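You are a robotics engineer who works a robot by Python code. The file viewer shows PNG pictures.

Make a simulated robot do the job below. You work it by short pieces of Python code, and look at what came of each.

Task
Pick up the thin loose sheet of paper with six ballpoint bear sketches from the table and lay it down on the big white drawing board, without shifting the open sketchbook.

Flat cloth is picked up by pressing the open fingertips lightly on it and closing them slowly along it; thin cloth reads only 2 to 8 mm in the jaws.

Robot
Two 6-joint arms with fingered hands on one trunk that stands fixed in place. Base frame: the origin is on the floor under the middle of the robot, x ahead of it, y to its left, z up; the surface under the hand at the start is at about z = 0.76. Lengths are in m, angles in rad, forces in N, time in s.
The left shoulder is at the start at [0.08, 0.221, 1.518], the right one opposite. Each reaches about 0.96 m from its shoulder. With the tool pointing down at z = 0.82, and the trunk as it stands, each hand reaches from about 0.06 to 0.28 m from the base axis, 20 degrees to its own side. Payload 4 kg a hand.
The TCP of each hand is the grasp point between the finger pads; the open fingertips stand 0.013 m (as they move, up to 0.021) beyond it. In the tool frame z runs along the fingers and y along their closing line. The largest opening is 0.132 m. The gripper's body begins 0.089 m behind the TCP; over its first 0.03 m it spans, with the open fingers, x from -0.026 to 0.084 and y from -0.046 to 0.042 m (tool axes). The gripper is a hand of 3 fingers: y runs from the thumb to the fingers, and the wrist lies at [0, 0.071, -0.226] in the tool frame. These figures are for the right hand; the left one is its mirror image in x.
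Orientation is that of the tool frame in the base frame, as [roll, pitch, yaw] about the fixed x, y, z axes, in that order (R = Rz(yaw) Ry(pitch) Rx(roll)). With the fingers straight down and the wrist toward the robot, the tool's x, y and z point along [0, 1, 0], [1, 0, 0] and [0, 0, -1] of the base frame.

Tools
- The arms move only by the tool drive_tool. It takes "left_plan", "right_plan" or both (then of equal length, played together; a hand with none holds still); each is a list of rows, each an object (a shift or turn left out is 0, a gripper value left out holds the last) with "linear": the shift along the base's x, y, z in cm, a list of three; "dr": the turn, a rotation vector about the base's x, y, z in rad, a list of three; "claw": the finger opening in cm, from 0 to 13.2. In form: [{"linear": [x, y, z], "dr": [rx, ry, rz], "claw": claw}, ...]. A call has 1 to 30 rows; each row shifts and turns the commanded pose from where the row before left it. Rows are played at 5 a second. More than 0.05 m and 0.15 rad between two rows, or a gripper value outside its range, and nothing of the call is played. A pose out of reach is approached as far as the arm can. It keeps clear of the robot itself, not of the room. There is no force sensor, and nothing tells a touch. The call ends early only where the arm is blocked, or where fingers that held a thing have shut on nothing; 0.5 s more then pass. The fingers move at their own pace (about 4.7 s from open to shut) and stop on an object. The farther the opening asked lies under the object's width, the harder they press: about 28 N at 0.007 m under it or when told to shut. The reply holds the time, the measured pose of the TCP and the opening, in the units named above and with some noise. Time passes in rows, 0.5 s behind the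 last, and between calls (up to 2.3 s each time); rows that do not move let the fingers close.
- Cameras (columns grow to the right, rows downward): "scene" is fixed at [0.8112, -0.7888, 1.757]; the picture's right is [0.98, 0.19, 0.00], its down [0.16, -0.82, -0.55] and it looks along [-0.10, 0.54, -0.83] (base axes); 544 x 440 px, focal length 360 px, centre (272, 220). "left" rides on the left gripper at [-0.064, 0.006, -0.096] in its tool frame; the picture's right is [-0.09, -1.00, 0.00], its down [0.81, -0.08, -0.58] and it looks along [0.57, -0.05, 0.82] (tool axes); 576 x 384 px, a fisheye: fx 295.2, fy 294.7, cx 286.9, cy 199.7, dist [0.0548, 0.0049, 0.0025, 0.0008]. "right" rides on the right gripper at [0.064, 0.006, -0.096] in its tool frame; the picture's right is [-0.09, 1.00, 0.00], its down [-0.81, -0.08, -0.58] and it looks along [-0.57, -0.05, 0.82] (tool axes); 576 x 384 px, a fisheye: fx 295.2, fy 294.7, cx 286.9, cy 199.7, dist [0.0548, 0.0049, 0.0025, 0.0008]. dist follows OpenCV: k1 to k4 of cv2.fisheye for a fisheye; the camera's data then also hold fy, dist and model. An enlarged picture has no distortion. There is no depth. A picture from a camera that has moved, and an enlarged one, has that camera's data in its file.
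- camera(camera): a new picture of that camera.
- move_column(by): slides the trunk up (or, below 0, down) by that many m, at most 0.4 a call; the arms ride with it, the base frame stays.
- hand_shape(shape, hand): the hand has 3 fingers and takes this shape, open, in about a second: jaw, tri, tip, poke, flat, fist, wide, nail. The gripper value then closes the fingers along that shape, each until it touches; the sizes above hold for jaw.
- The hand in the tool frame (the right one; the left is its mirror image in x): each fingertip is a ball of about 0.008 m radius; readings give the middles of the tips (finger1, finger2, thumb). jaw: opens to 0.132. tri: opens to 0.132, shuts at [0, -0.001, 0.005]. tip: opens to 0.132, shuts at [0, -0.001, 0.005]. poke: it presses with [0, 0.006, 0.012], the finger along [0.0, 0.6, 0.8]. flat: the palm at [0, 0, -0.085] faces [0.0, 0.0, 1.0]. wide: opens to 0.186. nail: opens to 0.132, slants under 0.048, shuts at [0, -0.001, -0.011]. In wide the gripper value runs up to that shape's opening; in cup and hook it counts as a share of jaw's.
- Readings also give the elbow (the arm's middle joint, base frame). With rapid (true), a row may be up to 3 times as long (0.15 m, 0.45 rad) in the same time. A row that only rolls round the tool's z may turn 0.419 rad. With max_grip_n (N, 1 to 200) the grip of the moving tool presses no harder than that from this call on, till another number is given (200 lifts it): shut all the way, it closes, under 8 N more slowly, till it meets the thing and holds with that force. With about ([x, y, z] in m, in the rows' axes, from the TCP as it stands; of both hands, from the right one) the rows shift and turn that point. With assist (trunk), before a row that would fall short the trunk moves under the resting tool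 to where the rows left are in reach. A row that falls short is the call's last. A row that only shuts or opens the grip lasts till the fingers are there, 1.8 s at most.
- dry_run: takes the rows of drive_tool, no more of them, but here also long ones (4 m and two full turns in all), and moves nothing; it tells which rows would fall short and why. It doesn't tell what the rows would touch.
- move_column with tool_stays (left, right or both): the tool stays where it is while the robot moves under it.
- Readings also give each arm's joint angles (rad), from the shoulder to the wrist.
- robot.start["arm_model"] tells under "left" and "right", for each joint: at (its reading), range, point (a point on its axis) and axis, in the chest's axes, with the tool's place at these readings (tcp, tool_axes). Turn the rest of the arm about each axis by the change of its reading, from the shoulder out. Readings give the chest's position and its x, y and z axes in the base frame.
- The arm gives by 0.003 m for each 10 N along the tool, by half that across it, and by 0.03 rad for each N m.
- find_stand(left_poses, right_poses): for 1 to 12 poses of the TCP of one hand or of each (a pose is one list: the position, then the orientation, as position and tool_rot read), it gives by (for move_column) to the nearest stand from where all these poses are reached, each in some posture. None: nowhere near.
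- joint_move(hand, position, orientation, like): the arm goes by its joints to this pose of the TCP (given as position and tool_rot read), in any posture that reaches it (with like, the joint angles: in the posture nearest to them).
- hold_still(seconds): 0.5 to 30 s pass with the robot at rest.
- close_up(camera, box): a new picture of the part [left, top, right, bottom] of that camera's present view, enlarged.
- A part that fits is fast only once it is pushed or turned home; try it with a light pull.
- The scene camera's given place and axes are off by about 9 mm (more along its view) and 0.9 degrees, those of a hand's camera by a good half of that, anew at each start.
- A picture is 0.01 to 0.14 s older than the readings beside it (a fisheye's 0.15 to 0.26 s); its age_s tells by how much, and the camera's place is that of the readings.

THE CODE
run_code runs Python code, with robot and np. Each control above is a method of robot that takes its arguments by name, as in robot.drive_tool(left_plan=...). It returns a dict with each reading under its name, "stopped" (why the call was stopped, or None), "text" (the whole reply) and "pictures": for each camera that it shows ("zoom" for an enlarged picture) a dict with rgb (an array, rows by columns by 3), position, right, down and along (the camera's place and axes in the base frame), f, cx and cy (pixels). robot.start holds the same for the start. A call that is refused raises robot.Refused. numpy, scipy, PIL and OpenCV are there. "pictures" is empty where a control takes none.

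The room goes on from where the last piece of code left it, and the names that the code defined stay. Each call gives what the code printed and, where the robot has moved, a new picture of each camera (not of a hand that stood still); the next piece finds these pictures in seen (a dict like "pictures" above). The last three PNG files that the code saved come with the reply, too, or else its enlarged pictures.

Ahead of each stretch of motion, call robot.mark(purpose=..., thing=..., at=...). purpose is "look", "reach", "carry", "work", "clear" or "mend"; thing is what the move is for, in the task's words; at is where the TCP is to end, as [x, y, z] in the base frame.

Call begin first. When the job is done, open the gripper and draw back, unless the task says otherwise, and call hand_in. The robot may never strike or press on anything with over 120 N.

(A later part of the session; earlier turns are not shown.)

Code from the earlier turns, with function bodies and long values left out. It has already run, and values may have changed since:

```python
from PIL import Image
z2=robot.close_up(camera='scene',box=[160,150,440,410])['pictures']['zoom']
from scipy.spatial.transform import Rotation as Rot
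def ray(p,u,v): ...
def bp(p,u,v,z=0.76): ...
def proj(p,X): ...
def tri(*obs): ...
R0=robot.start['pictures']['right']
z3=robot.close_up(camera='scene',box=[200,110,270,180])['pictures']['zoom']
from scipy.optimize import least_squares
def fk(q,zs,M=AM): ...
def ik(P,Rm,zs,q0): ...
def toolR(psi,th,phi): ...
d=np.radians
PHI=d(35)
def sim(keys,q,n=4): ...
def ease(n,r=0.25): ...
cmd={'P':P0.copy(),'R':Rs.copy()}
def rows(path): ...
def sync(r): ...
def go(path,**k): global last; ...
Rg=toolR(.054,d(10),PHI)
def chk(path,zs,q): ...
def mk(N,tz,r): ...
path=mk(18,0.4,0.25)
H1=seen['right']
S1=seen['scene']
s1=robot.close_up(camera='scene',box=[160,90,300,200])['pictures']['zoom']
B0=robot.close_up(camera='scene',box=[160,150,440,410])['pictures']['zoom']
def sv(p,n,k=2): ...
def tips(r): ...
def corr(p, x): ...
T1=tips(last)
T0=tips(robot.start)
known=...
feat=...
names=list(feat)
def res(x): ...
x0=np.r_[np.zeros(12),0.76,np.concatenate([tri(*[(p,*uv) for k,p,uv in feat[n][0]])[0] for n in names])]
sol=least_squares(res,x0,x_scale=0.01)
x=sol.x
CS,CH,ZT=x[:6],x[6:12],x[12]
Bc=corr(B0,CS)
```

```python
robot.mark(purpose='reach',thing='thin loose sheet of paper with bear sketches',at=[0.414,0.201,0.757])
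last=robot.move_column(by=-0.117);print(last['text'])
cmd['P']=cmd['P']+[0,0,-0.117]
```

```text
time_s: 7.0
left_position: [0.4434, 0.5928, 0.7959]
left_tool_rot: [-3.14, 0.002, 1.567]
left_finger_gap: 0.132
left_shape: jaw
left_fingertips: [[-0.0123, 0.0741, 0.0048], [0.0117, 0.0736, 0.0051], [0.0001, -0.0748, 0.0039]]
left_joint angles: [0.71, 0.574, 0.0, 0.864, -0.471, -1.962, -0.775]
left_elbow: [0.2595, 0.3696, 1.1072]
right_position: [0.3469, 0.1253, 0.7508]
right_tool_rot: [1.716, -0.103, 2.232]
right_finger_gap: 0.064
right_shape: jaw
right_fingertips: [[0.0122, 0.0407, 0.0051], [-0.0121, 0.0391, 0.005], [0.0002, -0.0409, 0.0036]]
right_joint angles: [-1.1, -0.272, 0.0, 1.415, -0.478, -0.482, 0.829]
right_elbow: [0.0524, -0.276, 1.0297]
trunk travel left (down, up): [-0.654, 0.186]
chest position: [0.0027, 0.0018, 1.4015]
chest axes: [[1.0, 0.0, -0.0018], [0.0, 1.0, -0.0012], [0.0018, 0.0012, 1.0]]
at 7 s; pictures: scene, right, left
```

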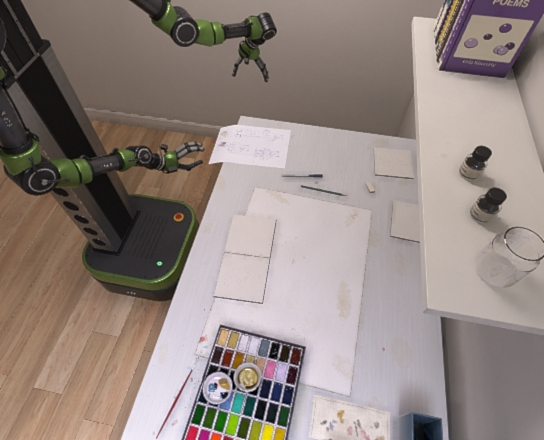

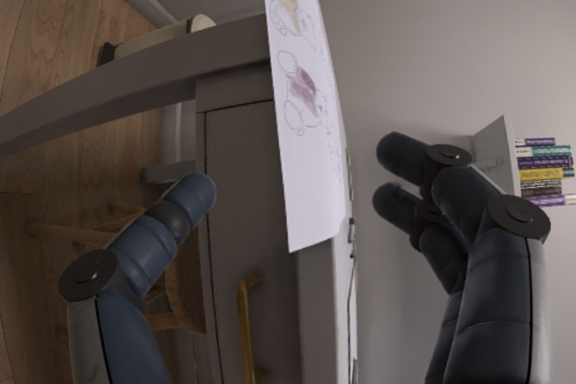

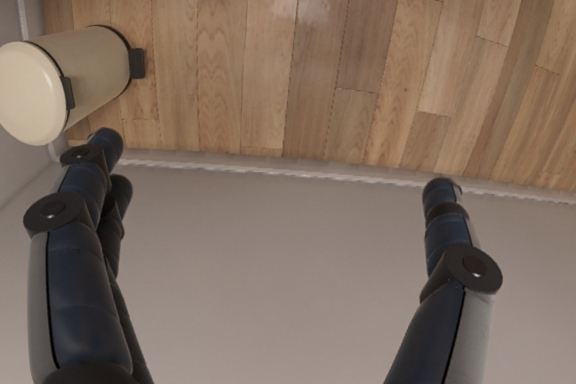

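```python
H2=seen['right'];H2c=corr(H2,CH);H1c=corr(H1,CH);s1c=corr(s1,CS)
print('nr',tri((H2c,289,252),(s1c,379/2,588/2)))
print('redfoot',tri((H2c,294,116),(H1c,283/2,290/2)),proj(H2c,[0.4014,0.1724,0.7441]))
print('redpaw',proj(H2c,[0.4222,0.2049,0.7528]),'edgeR',proj(H2c,[0.4487,0.0989,0.7577]))
sv(H2,'a.png')
Pg=np.array([0.416,0.201,0.756]);Pa=cmd['P'].copy()
N=7;sp=ease(N,0.4)
path=[(Pa+(Pg-Pa)*sp[i],Rg,6.5 if i<3 else 6.5-(i-2)*0.5) for i in range(N)]
print(robot.dry_run(right_plan=rows(path))['text'])
```

```text
nr (array([0.3891, 0.0962, 0.7369]), [0.0008311019681688174, 0.0008311019681686356])
redfoot (array([0.4054, 0.1744, 0.7406]), [0.0004728632803537972, 0.0004728632803537222]) [298.6773 117.1945]
redpaw [313.9895  80.344 ] edgeR [336.651  235.0636]
every row is in reach
right fingertips at the last pose, as now bent (base frame): [[0.418, 0.214, 0.798], [0.432, 0.195, 0.796], [0.41, 0.203, 0.717]]
at 7 s; pictures: scene, a.png
```

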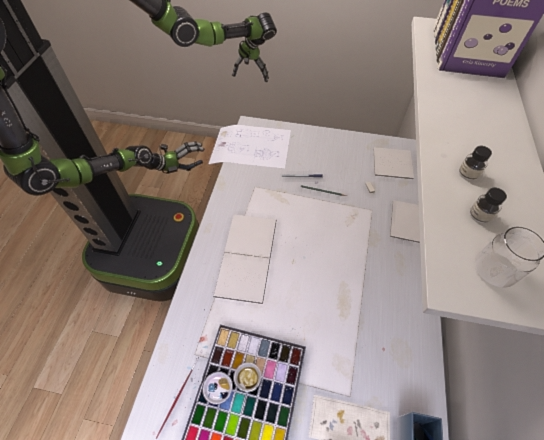

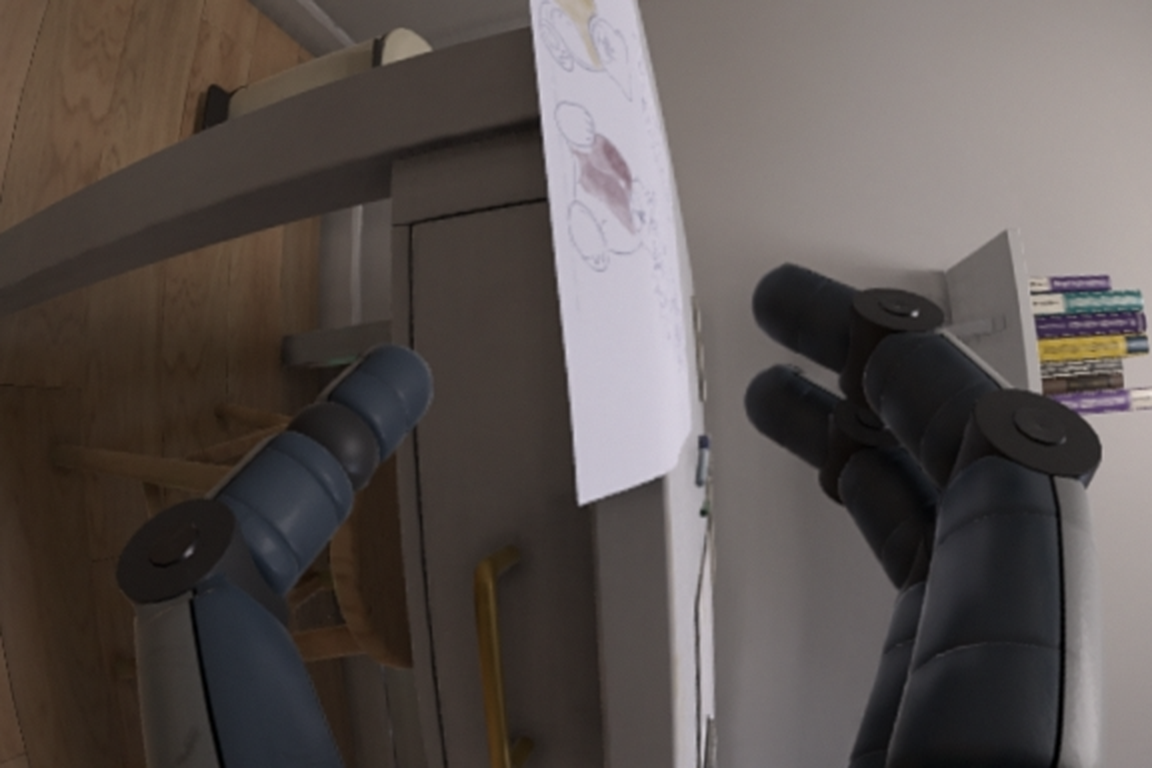

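```python
Pg=np.array([0.417,0.202,0.757])
robot.mark(purpose='reach',thing='thin loose sheet of paper with bear sketches',at=Pg.tolist())
N=7;sp=ease(N,0.4)
path=[(np.r_[(Pa+(Pg-Pa)*sp[i])[:2],Pa[2]+(Pg-Pa)[2]*sp[i]**3],Rg,6.5 if i<4 else 6.5-(i-3)*0.5) for i in range(N)]
path+=[(Pg,Rg,0.0),(Pg,Rg,0.0),(Pg,Rg,0.0)]
go(path,max_grip_n=12)
g1=robot.close_up(camera='scene',box=[160,90,300,200])['pictures']['zoom'];sv(g1,'b.png')
H3=robot.camera(camera='right')['pictures']['right'];sv(H3,'a.png')
```

```text
time_s: 11.7
left_position: [0.4423, 0.5929, 0.7949]
left_tool_rot: [-3.14, 0.002, 1.567]
left_finger_gap: 0.132
left_shape: jaw
left_fingertips: [[-0.0123, 0.0741, 0.0048], [0.0117, 0.0736, 0.0051], [0.0001, -0.0748, 0.0039]]
left_joint angles: [0.71, 0.574, 0.0, 0.862, -0.469, -1.96, -0.775]
left_elbow: [0.2603, 0.3736, 1.1057]
right_position: [0.4161, 0.2017, 0.7592]
right_tool_rot: [1.716, -0.103, 2.232]
right_finger_gap: 0.0001
right_shape: jaw
right_fingertips: [[0.0115, 0.0061, 0.006], [-0.0119, 0.006, 0.0055], [0.0, -0.0043, 0.0048]]
right_joint angles: [-1.021, -0.028, 0.0, 1.216, -0.349, -0.494, 0.648]
right_elbow: [0.0962, -0.1971, 1.0233]
right joints allow a turn about the tool's z of: [0.349, -1.92]
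trunk travel left (down, up): [-0.654, 0.186]
chest position: [0.0025, 0.0024, 1.4016]
chest axes: [[1.0, 0.0, -0.0019], [0.0, 1.0, -0.0016], [0.0019, 0.0016, 1.0]]
at 12 s; pictures: scene, right, b.png, a.png
```

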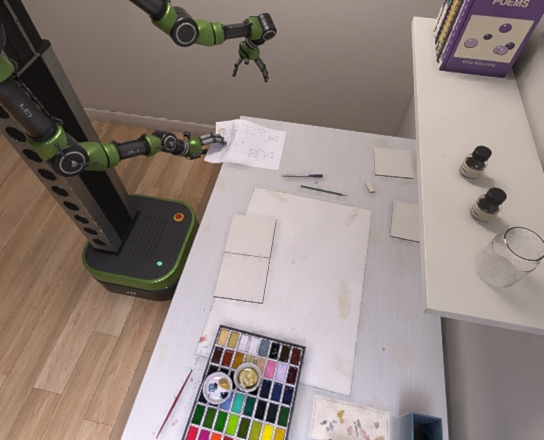

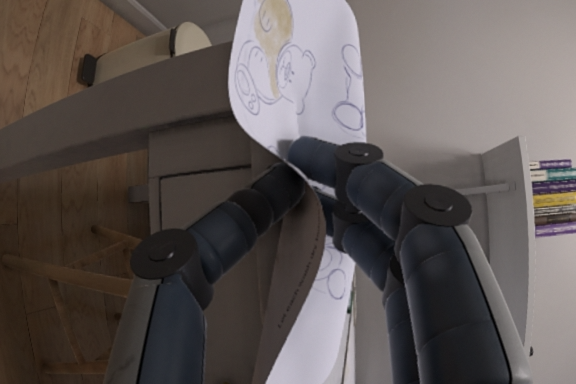

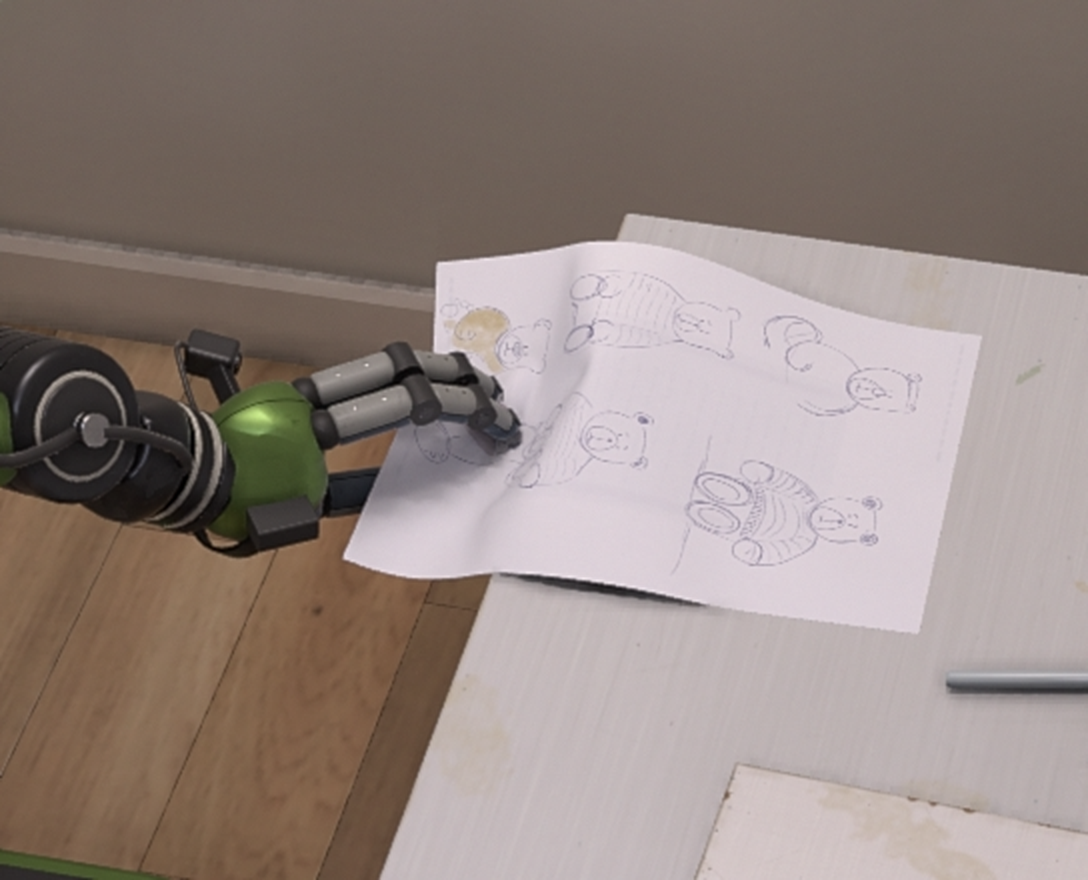

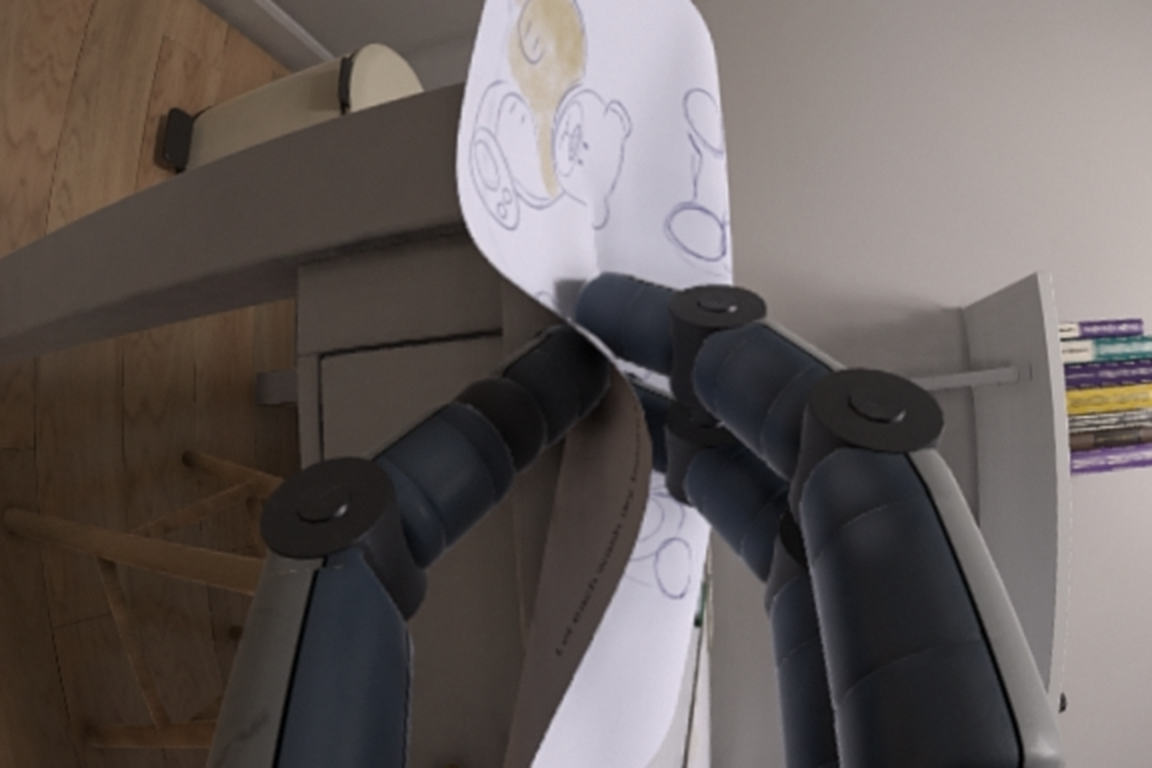

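```python
Rm=Rot.from_euler('xyz',last['right_tool_rot']).as_matrix();Pm=np.array(last['right_position'])
H3c=corr(H3,CH)
def intool(u,v,xt):
    o,dd=ray(H3c,u,v);o=Rm.T@(o-Pm);dd=Rm.T@dd;return o+dd*(xt-o[0])/dd[0]
for n,uv,xt in [('knuckle',(325,510),0.011),('kn_out',(260,515),0.010),('dist',(497,422),0.002),('fk',(876,408),0.022)]: print(n,intool(uv[0]/2,uv[1]/2,xt))
g1c=corr(g1,CS);print(bp(g1c,981/2,336/2,0.758),bp(g1c,919/2,632/2,0.758))
from scipy.interpolate import CubicSpline
def spline(K,N,r=0.25):
    K=np.array(K,float);s=np.r_[0,np.cumsum(np.linalg.norm(np.diff(K[:,:3],axis=0),axis=1))];s/=s[-1]
    cs=CubicSpline(s,K,bc_type='natural');return cs(ease(N,r))
def topath(A): return [(a[:3],toolR(d(a[3]),d(a[4]),PHI),None) for a in A]
K=[[*Pg,3.094,10],[0.432,0.202,0.85,3,24],[0.485,0.198,0.96,1,35],[0.56,0.17,1.055,-5,40]]
path=topath(spline(K,18))
chk(path,1.4016,np.array(last['right_joint angles']))
print(robot.dry_run(right_plan=rows(path))['text'])
```

```text
knuckle [ 0.011  -0.0368 -0.0418]
kn_out [ 0.01   -0.0479 -0.0416]
dist [ 0.002  -0.0177 -0.0125]
fk [ 0.022   0.0335 -0.0419]
[0.6521 0.3101 0.758 ] [0.6587 0.1025 0.758 ]
[0.417 0.202 0.761] [-1.02 -0.02  1.21 -0.33 -0.5   0.64] 0.0
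[0.419 0.202 0.773] [-1.01 -0.03  1.28 -0.24 -0.57  0.56] 0.0
[0.421 0.202 0.79 ] [-0.99 -0.05  1.38 -0.14 -0.67  0.47] 0.0
[0.424 0.202 0.812] [-0.96 -0.06  1.48 -0.05 -0.8   0.41] 0.0
[0.428 0.202 0.834] [-0.94 -0.06  1.57  0.02 -0.93  0.36] 0.0
[0.434 0.202 0.857] [-0.91 -0.05  1.65  0.07 -1.05  0.34] 0.0
[0.441 0.202 0.878] [-0.88 -0.02  1.7   0.11 -1.16  0.33] 0.0
[0.451 0.202 0.9  ] [-0.85  0.01  1.75  0.15 -1.26  0.32] 0.0
[0.461 0.202 0.921] [-0.83  0.04  1.78  0.18 -1.36  0.32] 0.0
[0.473 0.2   0.941] [-0.8   0.08  1.81  0.2  -1.44  0.32] 0.0
[0.485 0.198 0.96 ] [-0.77  0.12  1.83  0.22 -1.52  0.33] 0.0
[0.498 0.194 0.979] [-0.74  0.16  1.84  0.24 -1.59  0.34] 0.0
[0.512 0.19  0.997] [-0.72  0.2   1.85  0.26 -1.65  0.35] 0.0
[0.526 0.185 1.014] [-0.69  0.24  1.85  0.27 -1.7   0.37] 0.0
[0.539 0.179 1.031] [-0.66  0.28  1.85  0.28 -1.75  0.38] 0.0
[0.55  0.174 1.044] [-0.64  0.31  1.85  0.29 -1.78  0.39] 0.0
[0.557 0.171 1.052] [-0.63  0.33  1.85  0.3  -1.81  0.4 ] 0.0
[0.56  0.17  1.055] [-0.63  0.34  1.85  0.3  -1.81  0.4 ] 0.0
max 2.3252584713451703 0.0576526744680861
every row is in reach
right fingertips at the last pose, as now bent (base frame): [[0.562, 0.183, 1.063], [0.57, 0.162, 1.053], [0.559, 0.173, 1.051]]
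at 12 s; pictures: scene
```

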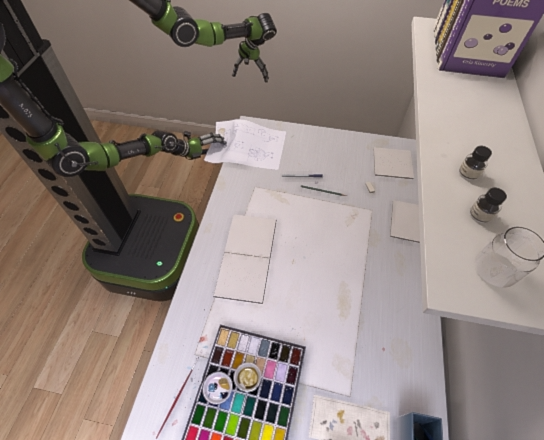

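```python
robot.mark(purpose='carry',thing='thin loose sheet of paper with bear sketches',at=[0.85,-0.16,0.79])
go(path)
g2=robot.close_up(camera='scene',box=[150,20,350,200])['pictures']['zoom'];sv(g2,'b.png')
H4=robot.camera(camera='right')['pictures']['right'];sv(H4,'a.png')
```

```text
time_s: 15.8
left_position: [0.4425, 0.593, 0.7948]
left_tool_rot: [-3.14, 0.002, 1.567]
left_finger_gap: 0.132
left_shape: jaw
left_fingertips: [[-0.0123, 0.0741, 0.0048], [0.0117, 0.0736, 0.0051], [0.0001, -0.0748, 0.0039]]
left_joint angles: [0.71, 0.571, 0.0, 0.867, -0.471, -1.962, -0.777]
left_elbow: [0.257, 0.3718, 1.1082]
right_position: [0.5582, 0.1693, 1.0562]
right_tool_rot: [2.172, -0.375, 1.979]
right_finger_gap: 0.0001
right_shape: jaw
right_fingertips: [[0.0115, 0.0061, 0.006], [-0.0119, 0.006, 0.0055], [0.0, -0.0043, 0.0048]]
right_joint angles: [-0.63, 0.332, 0.0, 1.873, 0.3, -1.829, 0.407]
right_elbow: [0.2067, -0.1277, 1.06]
right joints allow a turn about the tool's z of: [2.443, -3.316]
trunk travel left (down, up): [-0.654, 0.186]
chest position: [0.0025, 0.0033, 1.401]
chest axes: [[1.0, 0.0, -0.0025], [0.0, 1.0, -0.0018], [0.0025, 0.0018, 1.0]]
at 17 s; pictures: scene, right, b.png, a.png
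```

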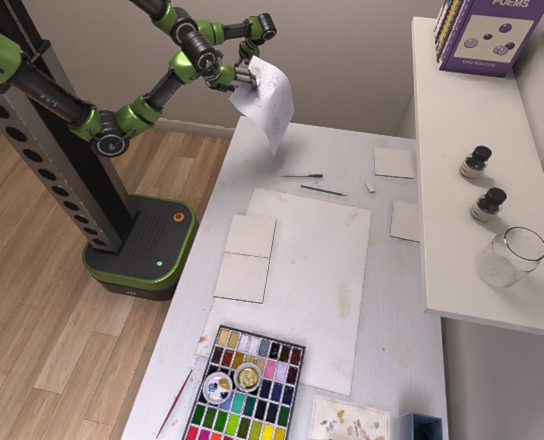

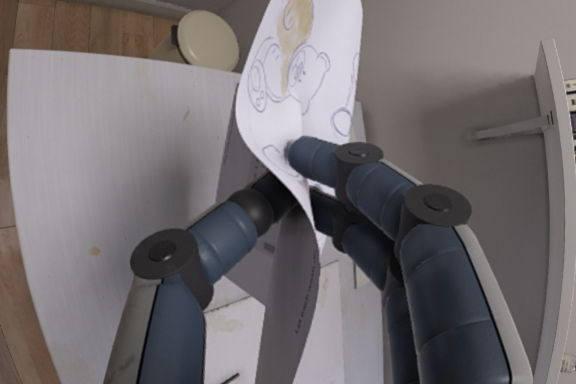

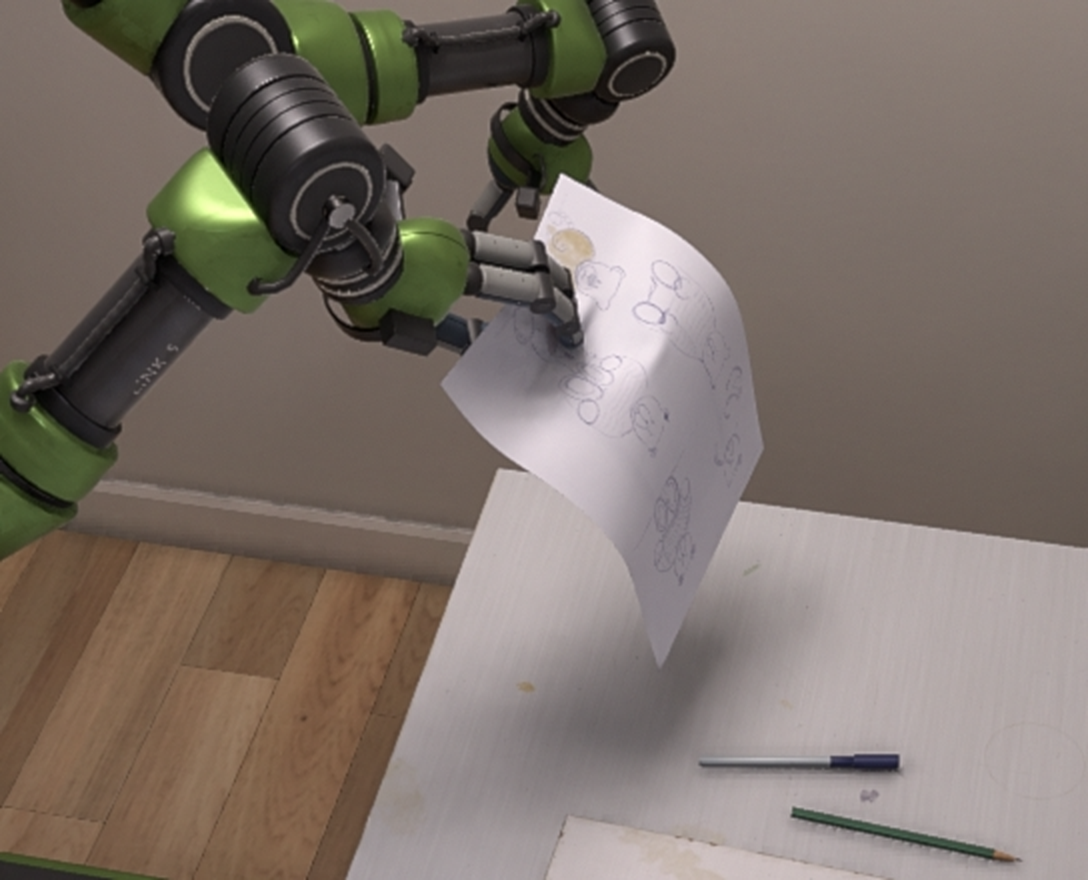

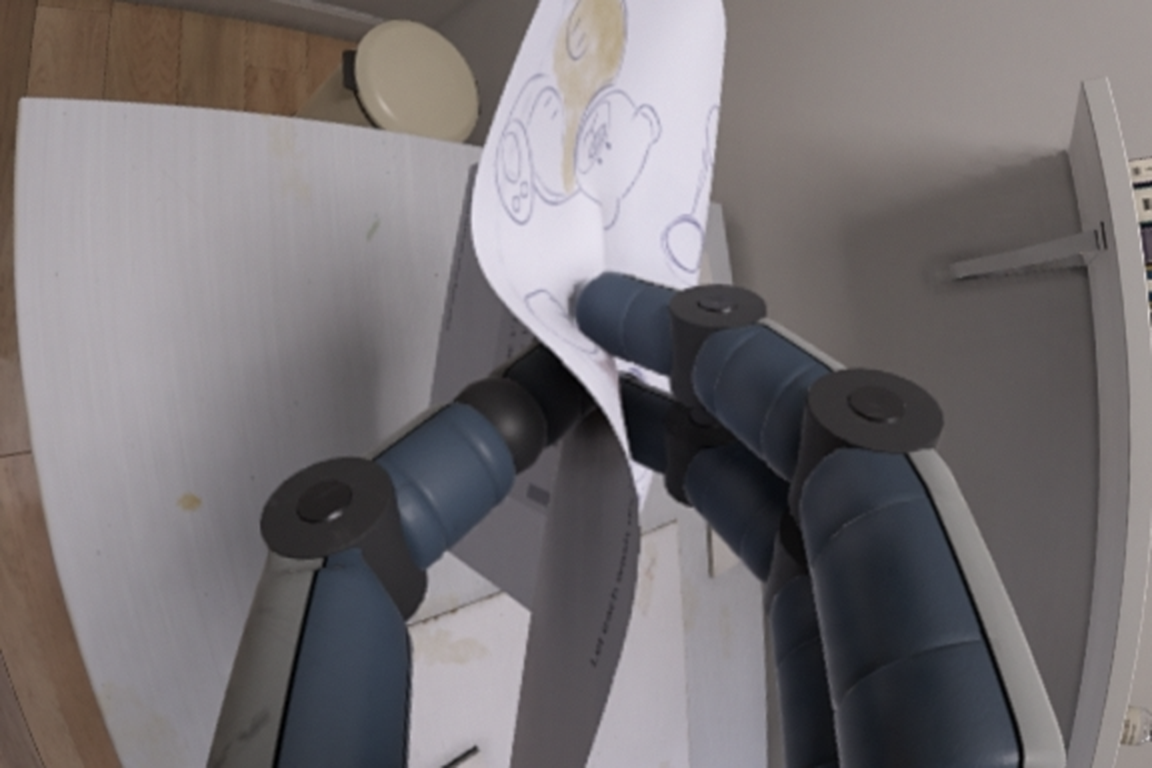

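```python
g2c=corr(g2,CS);H4c=corr(H4,CH)
BL=tri((g2c,764/2,447/2),(H4c,472/2,165/2));print('BL',BL)
o,dd=ray(g2c,660/2,667/2)
for z in np.arange(0.78,0.88,0.01):
    X=o+dd*(z-o[2])/dd[2];print(X,np.linalg.norm(X-BL[0]).round(3),np.linalg.norm(X-last['right_position']).round(3),proj(H4c,X)*2)
K=[[0.56,0.17,1.055,-5,40],[0.69,0.02,1.06,-35,42],[0.80,-0.17,1.06,-68,44],[0.845,-0.33,1.055,-88,45]]
path=topath(spline(K,24))
qq=chk(path,1.4016,np.array(last['right_joint angles']))
print(robot.dry_run(right_plan=rows(path))['text'])
```

```text
BL (array([0.6841, 0.2937, 0.8768]), [0.00027762622511989137, 0.00027762622511991354])
[0.6331 0.1445 0.78  ] 0.185 0.287 [347.0639 439.5274]
[0.6349 0.135  0.79  ] 0.187 0.279 [358.7825 454.1414]
[0.6367 0.1255 0.8   ] 0.191 0.272 [371.026  469.2246]
[0.6386 0.1159 0.81  ] 0.195 0.264 [383.8063 484.7718]
[0.6404 0.1064 0.82  ] 0.201 0.258 [397.1326 500.7736]
[0.6422 0.0968 0.83  ] 0.207 0.252 [411.0106 517.2158]
[0.644  0.0873 0.84  ] 0.213 0.247 [425.442  534.0791]
[0.6458 0.0778 0.85  ] 0.221 0.242 [440.4238 551.3386]
[0.6476 0.0682 0.86  ] 0.229 0.238 [455.9481 568.964 ]
[0.6494 0.0587 0.87  ] 0.238 0.235 [472.001  586.9191]
[0.563 0.167 1.055] [-0.62  0.34  1.85  0.3  -1.81  0.41] 0.0
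[0.57  0.159 1.055] [-0.61  0.34  1.84  0.3  -1.81  0.42] 0.0
[0.583 0.145 1.056] [-0.58  0.35  1.84  0.29 -1.81  0.44] 0.0
[0.598 0.128 1.057] [-0.55  0.35  1.83  0.28 -1.8   0.47] 0.0
[0.617 0.108 1.057] [-0.52  0.37  1.82  0.27 -1.79  0.5 ] 0.0
[0.636 0.086 1.058] [-0.48  0.38  1.8   0.26 -1.78  0.54] 0.0
[0.656 0.063 1.059] [-0.45  0.4   1.77  0.24 -1.77  0.57] 0.0
[0.674 0.04  1.06 ] [-0.41  0.42  1.74  0.23 -1.76  0.61] 0.0
[0.693 0.016 1.06 ] [-0.38  0.44  1.71  0.21 -1.74  0.65] 0.0
[ 0.71  -0.008  1.06 ] [-0.35  0.46  1.68  0.2  -1.72  0.69] 0.0
[ 0.727 -0.032  1.061] [-0.31  0.49  1.64  0.18 -1.71  0.73] 0.0
[ 0.744 -0.057  1.061] [-0.28  0.51  1.6   0.16 -1.68  0.77] 0.0
[ 0.759 -0.083  1.061] [-0.25  0.54  1.55  0.15 -1.66  0.81] 0.0
[ 0.773 -0.109  1.061] [-0.22  0.57  1.51  0.13 -1.64  0.85] 0.0
[ 0.786 -0.136  1.061] [-0.18  0.59  1.46  0.12 -1.62  0.89] 0.0
[ 0.797 -0.163  1.06 ] [-0.15  0.62  1.41  0.1  -1.59  0.92] 0.0
[ 0.808 -0.191  1.06 ] [-0.12  0.65  1.36  0.09 -1.57  0.95] 0.0
[ 0.817 -0.219  1.059] [-0.08  0.68  1.31  0.08 -1.54  0.98] 0.0
[ 0.825 -0.248  1.058] [-0.05  0.71  1.25  0.07 -1.51  1.  ] 0.0
[ 0.832 -0.274  1.057] [-0.01  0.73  1.2   0.06 -1.49  1.02] 0.0
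[ 0.837 -0.297  1.056] [ 0.01  0.76  1.15  0.06 -1.46  1.04] 0.0
[ 0.842 -0.315  1.056] [ 0.03  0.78  1.11  0.05 -1.44  1.06] 0.0
[ 0.844 -0.326  1.055] [ 0.05  0.8   1.08  0.05 -1.43  1.07] 0.0
[ 0.845 -0.33   1.055] [ 0.05  0.8   1.07  0.05 -1.42  1.07] 0.0
max 2.991097554313499 0.08122968777235474
every row is in reach
right fingertips at the last pose, as now bent (base frame): [[0.857, -0.332, 1.063], [0.837, -0.342, 1.052], [0.846, -0.33, 1.051]]
at 17 s; pictures: scene
```

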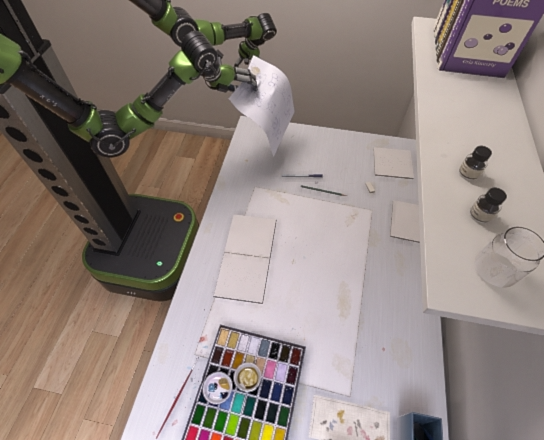

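```python
K=[[0.56,0.17,1.055,-5,40],[0.69,0.025,1.055,-36,41],[0.80,-0.155,1.045,-69,42],[0.845,-0.30,1.03,-89,42]]
path=topath(spline(K,24))
robot.mark(purpose='carry',thing='thin loose sheet of paper with bear sketches',at=[0.85,-0.16,0.79])
go(path)
if not last['stopped']:
    last=robot.move_column(by=-0.21,tool_stays='right');print(last['text'])
g3=robot.close_up(camera='scene',box=[210,110,440,380])['pictures']['zoom'];sv(g3,'b.png')
H5=robot.camera(camera='right')['pictures']['right'];sv(H5,'a.png')
```

```text
time_s: 21.9
left_position: [0.4424, 0.593, 0.7948]
left_tool_rot: [-3.14, 0.002, 1.567]
left_finger_gap: 0.132
left_shape: jaw
left_fingertips: [[-0.0123, 0.0741, 0.0048], [0.0117, 0.0736, 0.0051], [0.0001, -0.0748, 0.0039]]
left_joint angles: [0.712, 0.571, 0.0, 0.867, -0.471, -1.96, -0.778]
left_elbow: [0.2582, 0.3756, 1.1043]
right_position: [0.8449, -0.3012, 1.0322]
right_tool_rot: [2.205, -0.394, 0.5]
right_finger_gap: 0.0001
right_shape: jaw
right_fingertips: [[0.0124, 0.0064, 0.0058], [-0.0119, 0.006, 0.0055], [0.0, -0.0043, 0.0048]]
right_joint angles: [-0.012, 0.771, 0.0, 1.059, -0.037, -1.372, 1.131]
right_elbow: [0.3674, -0.2161, 1.1601]
right joints allow a turn about the tool's z of: [1.571, -1.222]
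trunk travel left (down, up): [-0.654, 0.186]
chest position: [0.0039, 0.0009, 1.4001]
chest axes: [[1.0, 0.0, -0.0033], [0.0, 1.0, -0.001], [0.0033, 0.001, 1.0]]
time_s: 25.8
left_position: [0.4418, 0.5936, 0.5855]
left_tool_rot: [-3.14, 0.002, 1.567]
left_finger_gap: 0.132
left_shape: jaw
left_fingertips: [[-0.0123, 0.0741, 0.0048], [0.0117, 0.0736, 0.0051], [0.0001, -0.0748, 0.0039]]
left_joint angles: [0.712, 0.574, 0.0, 0.86, -0.469, -1.958, -0.777]
left_elbow: [0.2555, 0.3749, 0.896]
right_position: [0.8439, -0.3013, 1.0331]
right_tool_rot: [2.2, -0.389, 0.501]
right_finger_gap: 0.0001
right_shape: jaw
right_fingertips: [[0.0124, 0.0064, 0.0058], [-0.0119, 0.006, 0.0055], [0.0, -0.0043, 0.0048]]
right_joint angles: [-0.012, 1.018, 0.0, 1.23, -0.038, -1.789, 1.115]
right_elbow: [0.4229, -0.2158, 1.0263]
trunk travel left (down, up): [-0.444, 0.396]
chest position: [0.0039, 0.0024, 1.1921]
chest axes: [[1.0, 0.0, -0.0034], [0.0, 1.0, -0.001], [0.0034, 0.001, 1.0]]
at 26 s; pictures: scene, right, left, b.png, a.png
```

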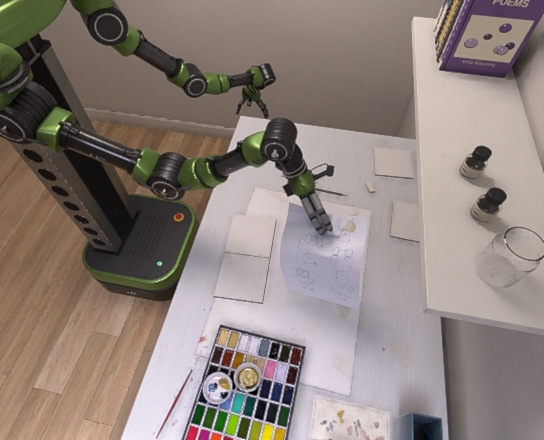

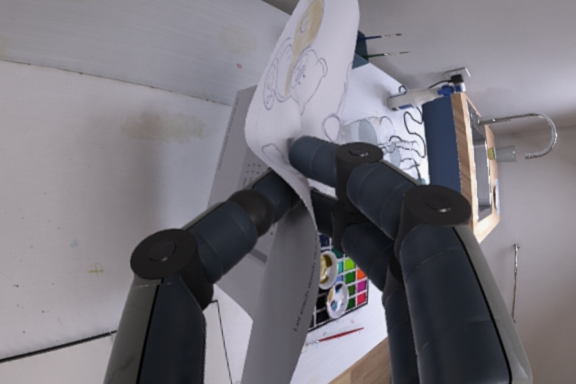

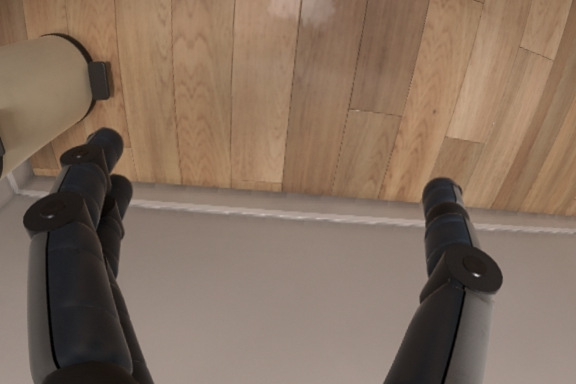

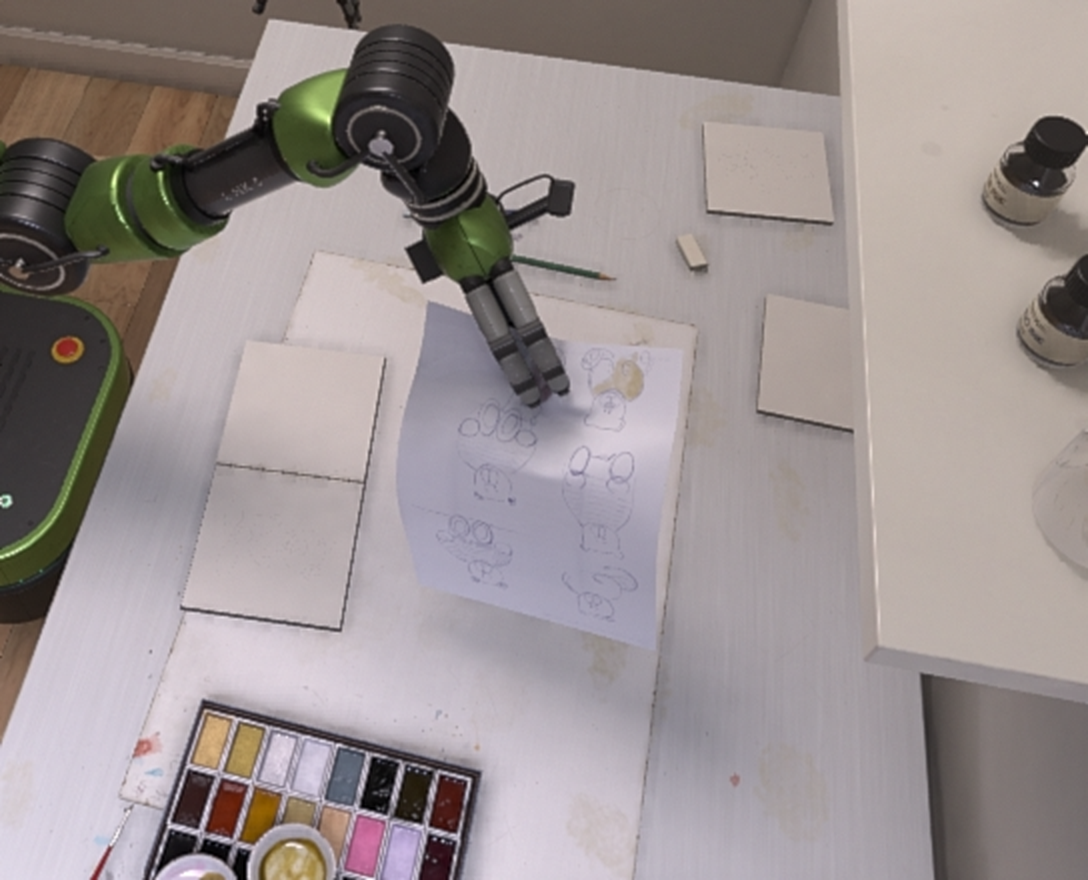

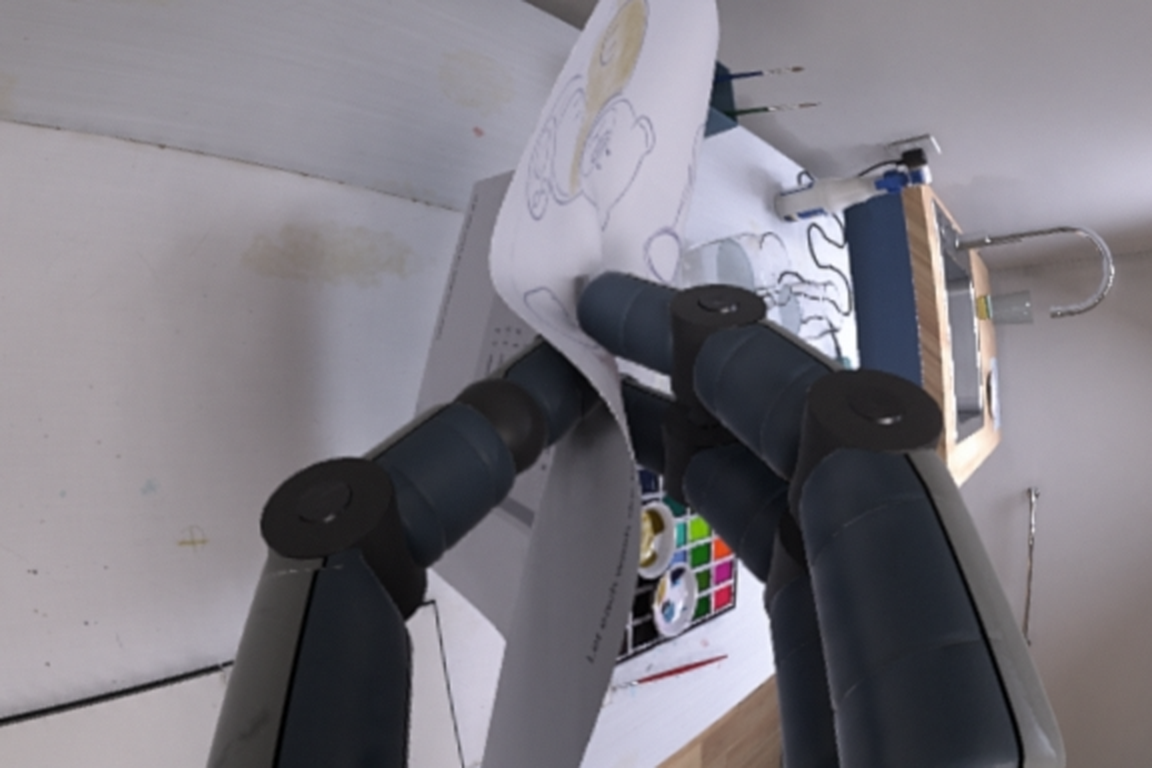

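```python
g3c=corr(g3,CS);H5c=corr(H5,CH)
BL=tri((g3c,655/2,647/2),(H5c,475/2,182/2));print('BL',BL)
o,dd=ray(g3c,424/2,588/2)
for z in np.arange(0.77,0.84,0.01):
    X=o+dd*(z-o[2])/dd[2];print(X,np.linalg.norm(X-BL[0]).round(3),np.linalg.norm(X-last['right_position']).round(3),proj(H5c,X)*2)
print('cross',tri((corr(B0,CS),523/2,378/2),(H5c,193/2,541/2)),tri((corr(R0,CH),492,30),(H5c,193/2,541/2)))
K=[[0.845,-0.30,1.03,-89,42],[0.842,-0.275,0.975,-91,42],[0.841,-0.22,0.895,-93,45],[0.843,-0.185,0.835,-94,48]]
path=topath(spline(K,14))
qq=chk(path,1.192,np.array(last['right_joint angles']))
ext=path+[(np.array([0.847,-0.16,0.785]),toolR(d(-94),d(50),PHI),None),(np.array([0.845,-0.09,0.80]),toolR(d(-94),d(50),PHI),None)]
print(robot.dry_run(right_plan=rows(ext))['text'])
```

```text
BL (array([ 0.9719, -0.4115,  0.8464]), [0.0016544726240445835, 0.0016544726240442747])
[ 0.7767 -0.366   0.77  ] 0.215 0.279 [359.8267 521.9326]
[ 0.777  -0.3703  0.78  ] 0.21 0.271 [372.9064 522.3501]
[ 0.7774 -0.3745  0.79  ] 0.206 0.262 [386.4733 522.747 ]
[ 0.7777 -0.3788  0.8   ] 0.202 0.254 [400.5434 523.1198]
[ 0.778  -0.3831  0.81  ] 0.199 0.247 [415.1317 523.4647]
[ 0.7784 -0.3873  0.82  ] 0.197 0.239 [430.2522 523.7774]
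[ 0.7787 -0.3916  0.83  ] 0.195 0.232 [445.9177 524.0534]
cross (array([ 0.7777, -0.2653,  0.7613]), [0.0004879826763139216, 0.00048798267631396943]) (array([ 0.7783, -0.2661,  0.7613]), [0.0007915386183075037, 0.0007915386183075621])
[ 0.845 -0.298  1.026] [-0.02  1.01  1.2  -0.04 -1.76  1.13] 0.0
[ 0.844 -0.294  1.014] [-0.03  1.    1.2  -0.05 -1.74  1.14] 0.0
[ 0.843 -0.287  0.998] [-0.04  0.97  1.19 -0.06 -1.71  1.16] 0.0
[ 0.842 -0.278  0.98 ] [-0.06  0.95  1.19 -0.07 -1.68  1.19] 0.0
[ 0.842 -0.268  0.963] [-0.07  0.93  1.17 -0.08 -1.65  1.21] 0.0
[ 0.841 -0.257  0.947] [-0.09  0.91  1.16 -0.08 -1.62  1.24] 0.0
[ 0.841 -0.246  0.931] [-0.11  0.9   1.14 -0.08 -1.59  1.27] 0.0
[ 0.841 -0.234  0.915] [-0.12  0.88  1.12 -0.08 -1.56  1.3 ] 0.0
[ 0.841 -0.223  0.899] [-0.14  0.88  1.09 -0.07 -1.52  1.32] 0.0
[ 0.841 -0.212  0.882] [-0.15  0.87  1.06 -0.07 -1.48  1.35] 0.0
[ 0.842 -0.202  0.865] [-0.16  0.86  1.02 -0.06 -1.43  1.37] 0.0
[ 0.842 -0.193  0.85 ] [-0.17  0.86  0.98 -0.06 -1.39  1.39] 0.0
[ 0.843 -0.187  0.839] [-0.18  0.86  0.96 -0.06 -1.36  1.41] 0.0
[ 0.843 -0.185  0.835] [-0.18  0.86  0.94 -0.05 -1.35  1.41] 0.0
max 1.9821375007805426 0.01565462027569978
every row is in reach
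right fingertips at the last pose, as now bent (base frame): [[0.857, -0.095, 0.809], [0.837, -0.101, 0.797], [0.847, -0.09, 0.797]]
at 26 s; pictures: scene
```

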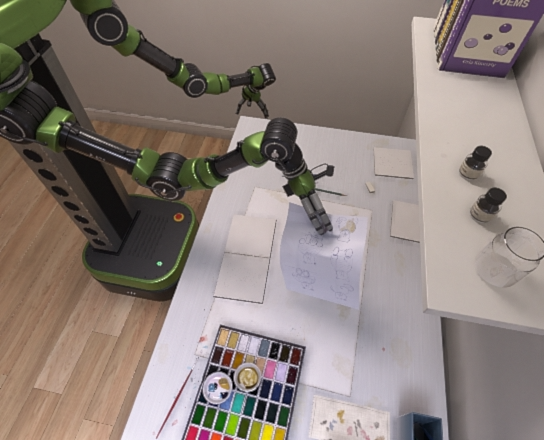

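```python
K=[[0.845,-0.30,1.03,-89,42],[0.832,-0.288,1.0,-91,42],[0.831,-0.245,0.95,-92,43],[0.837,-0.19,0.885,-92,46],[0.844,-0.158,0.83,-92,48]]
path=topath(spline(K,16))
robot.mark(purpose='carry',thing='thin loose sheet of paper with bear sketches',at=[0.85,-0.14,0.785])
go(path)
g4=robot.close_up(camera='scene',box=[210,150,420,360])['pictures']['zoom'];sv(g4,'b.png')
H6=robot.camera(camera='right')['pictures']['right'];sv(H6,'a.png')
```

```text
time_s: 29.6
left_position: [0.442, 0.5938, 0.5852]
left_tool_rot: [-3.14, 0.002, 1.567]
left_finger_gap: 0.132
left_shape: jaw
left_fingertips: [[-0.0123, 0.0741, 0.0048], [0.0117, 0.0736, 0.0051], [0.0001, -0.0748, 0.0039]]
left_joint angles: [0.712, 0.572, 0.0, 0.86, -0.469, -1.957, -0.775]
left_elbow: [0.2555, 0.3749, 0.896]
right_position: [0.8443, -0.1601, 0.8316]
right_tool_rot: [2.305, -0.438, 0.403]
right_finger_gap: 0.0001
right_shape: jaw
right_fingertips: [[0.0124, 0.0064, 0.0058], [-0.0119, 0.006, 0.0055], [0.0, -0.0043, 0.0048]]
right_joint angles: [-0.213, 0.852, 0.0, 0.96, -0.058, -1.354, 1.412]
right_elbow: [0.3784, -0.1548, 0.9715]
right joints allow a turn about the tool's z of: [1.396, -0.698]
trunk travel left (down, up): [-0.444, 0.396]
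chest position: [0.0039, 0.0028, 1.1921]
chest axes: [[1.0, 0.0, -0.0033], [0.0, 1.0, -0.0013], [0.0033, 0.0013, 1.0]]
at 30 s; pictures: scene, right, b.png, a.png
```

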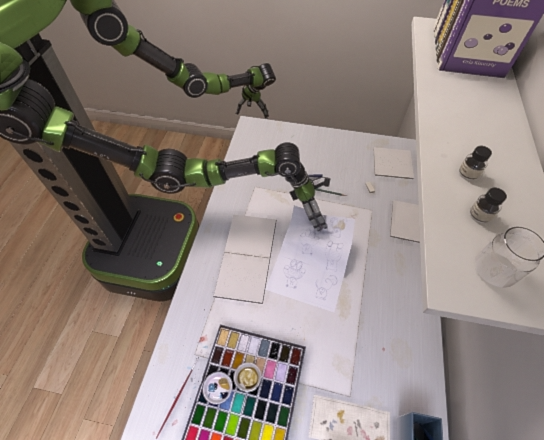

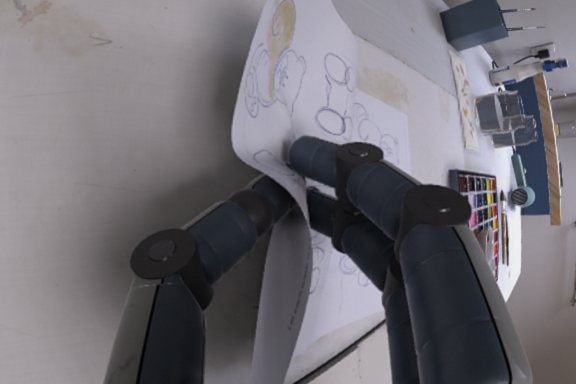

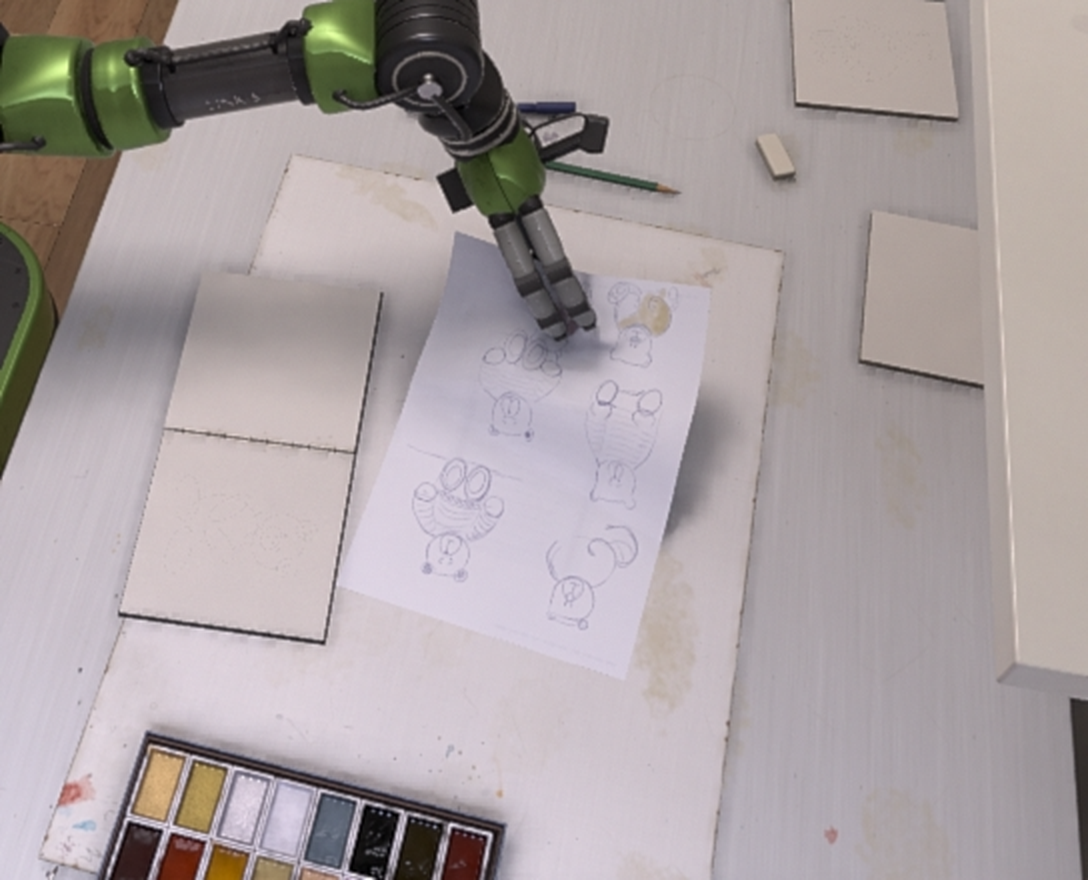

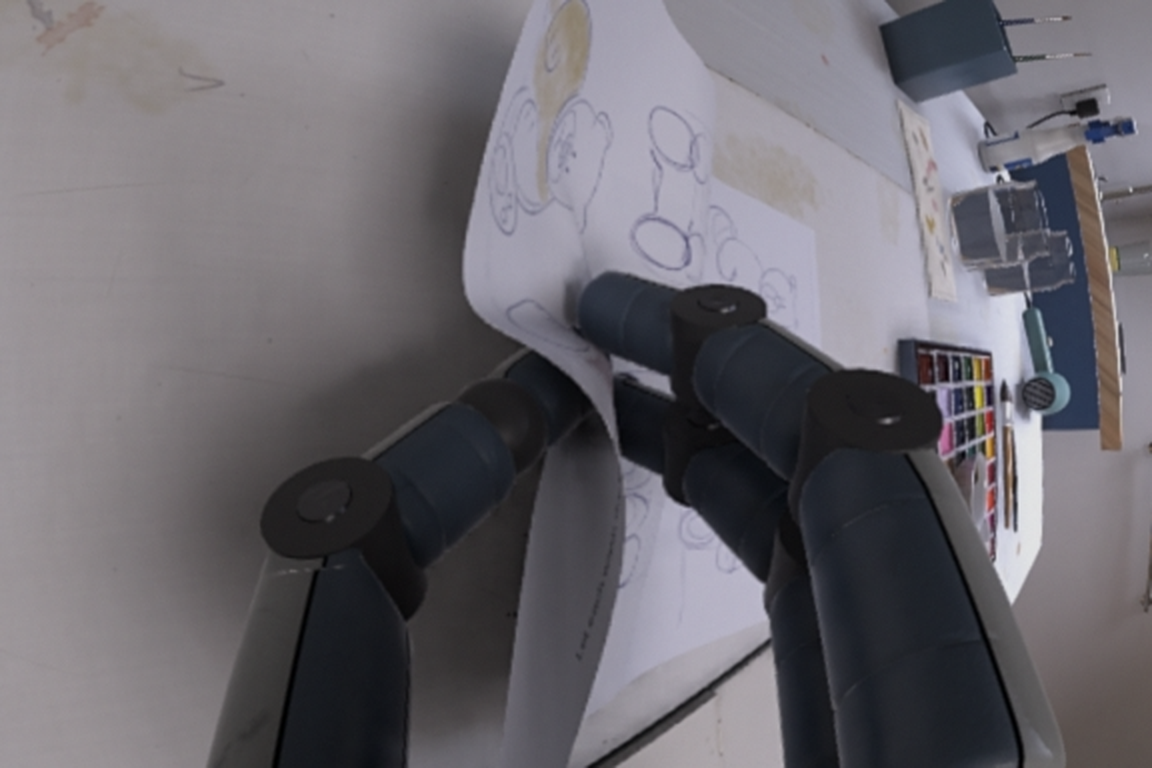

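```python
g4c=corr(g4,CS)
a=bp(g4c,338/2,586/2,0.762);b=bp(g4c,626/2,680/2,0.762);print(a,b,np.linalg.norm(a-b),np.degrees(np.arctan2(*(b-a)[1::-1])),(a+b)/2)
print('sk',bp(g4c,324/2,643/2,0.763),bp(g4c,382/2,293/2,0.763))
K=[[0.844,-0.158,0.83,-92,48],[0.85,-0.145,0.806,-88,48],[0.853,-0.135,0.785,-85,48]]
path=topath(spline(K,7,0.35))
print(robot.dry_run(right_plan=rows(path))['text'])
```

```text
[ 0.7113 -0.3738  0.762 ] [ 0.9173 -0.4022  0.762 ] 0.20794595089060622 -7.842118100959491 [ 0.8143 -0.388   0.762 ]
sk [ 0.7106 -0.4171  0.763 ] [ 0.6948 -0.1232  0.763 ]
every row is in reach
right fingertips at the last pose, as now bent (base frame): [[0.865, -0.138, 0.793], [0.846, -0.147, 0.782], [0.854, -0.135, 0.782]]
at 30 s; pictures: scene
```

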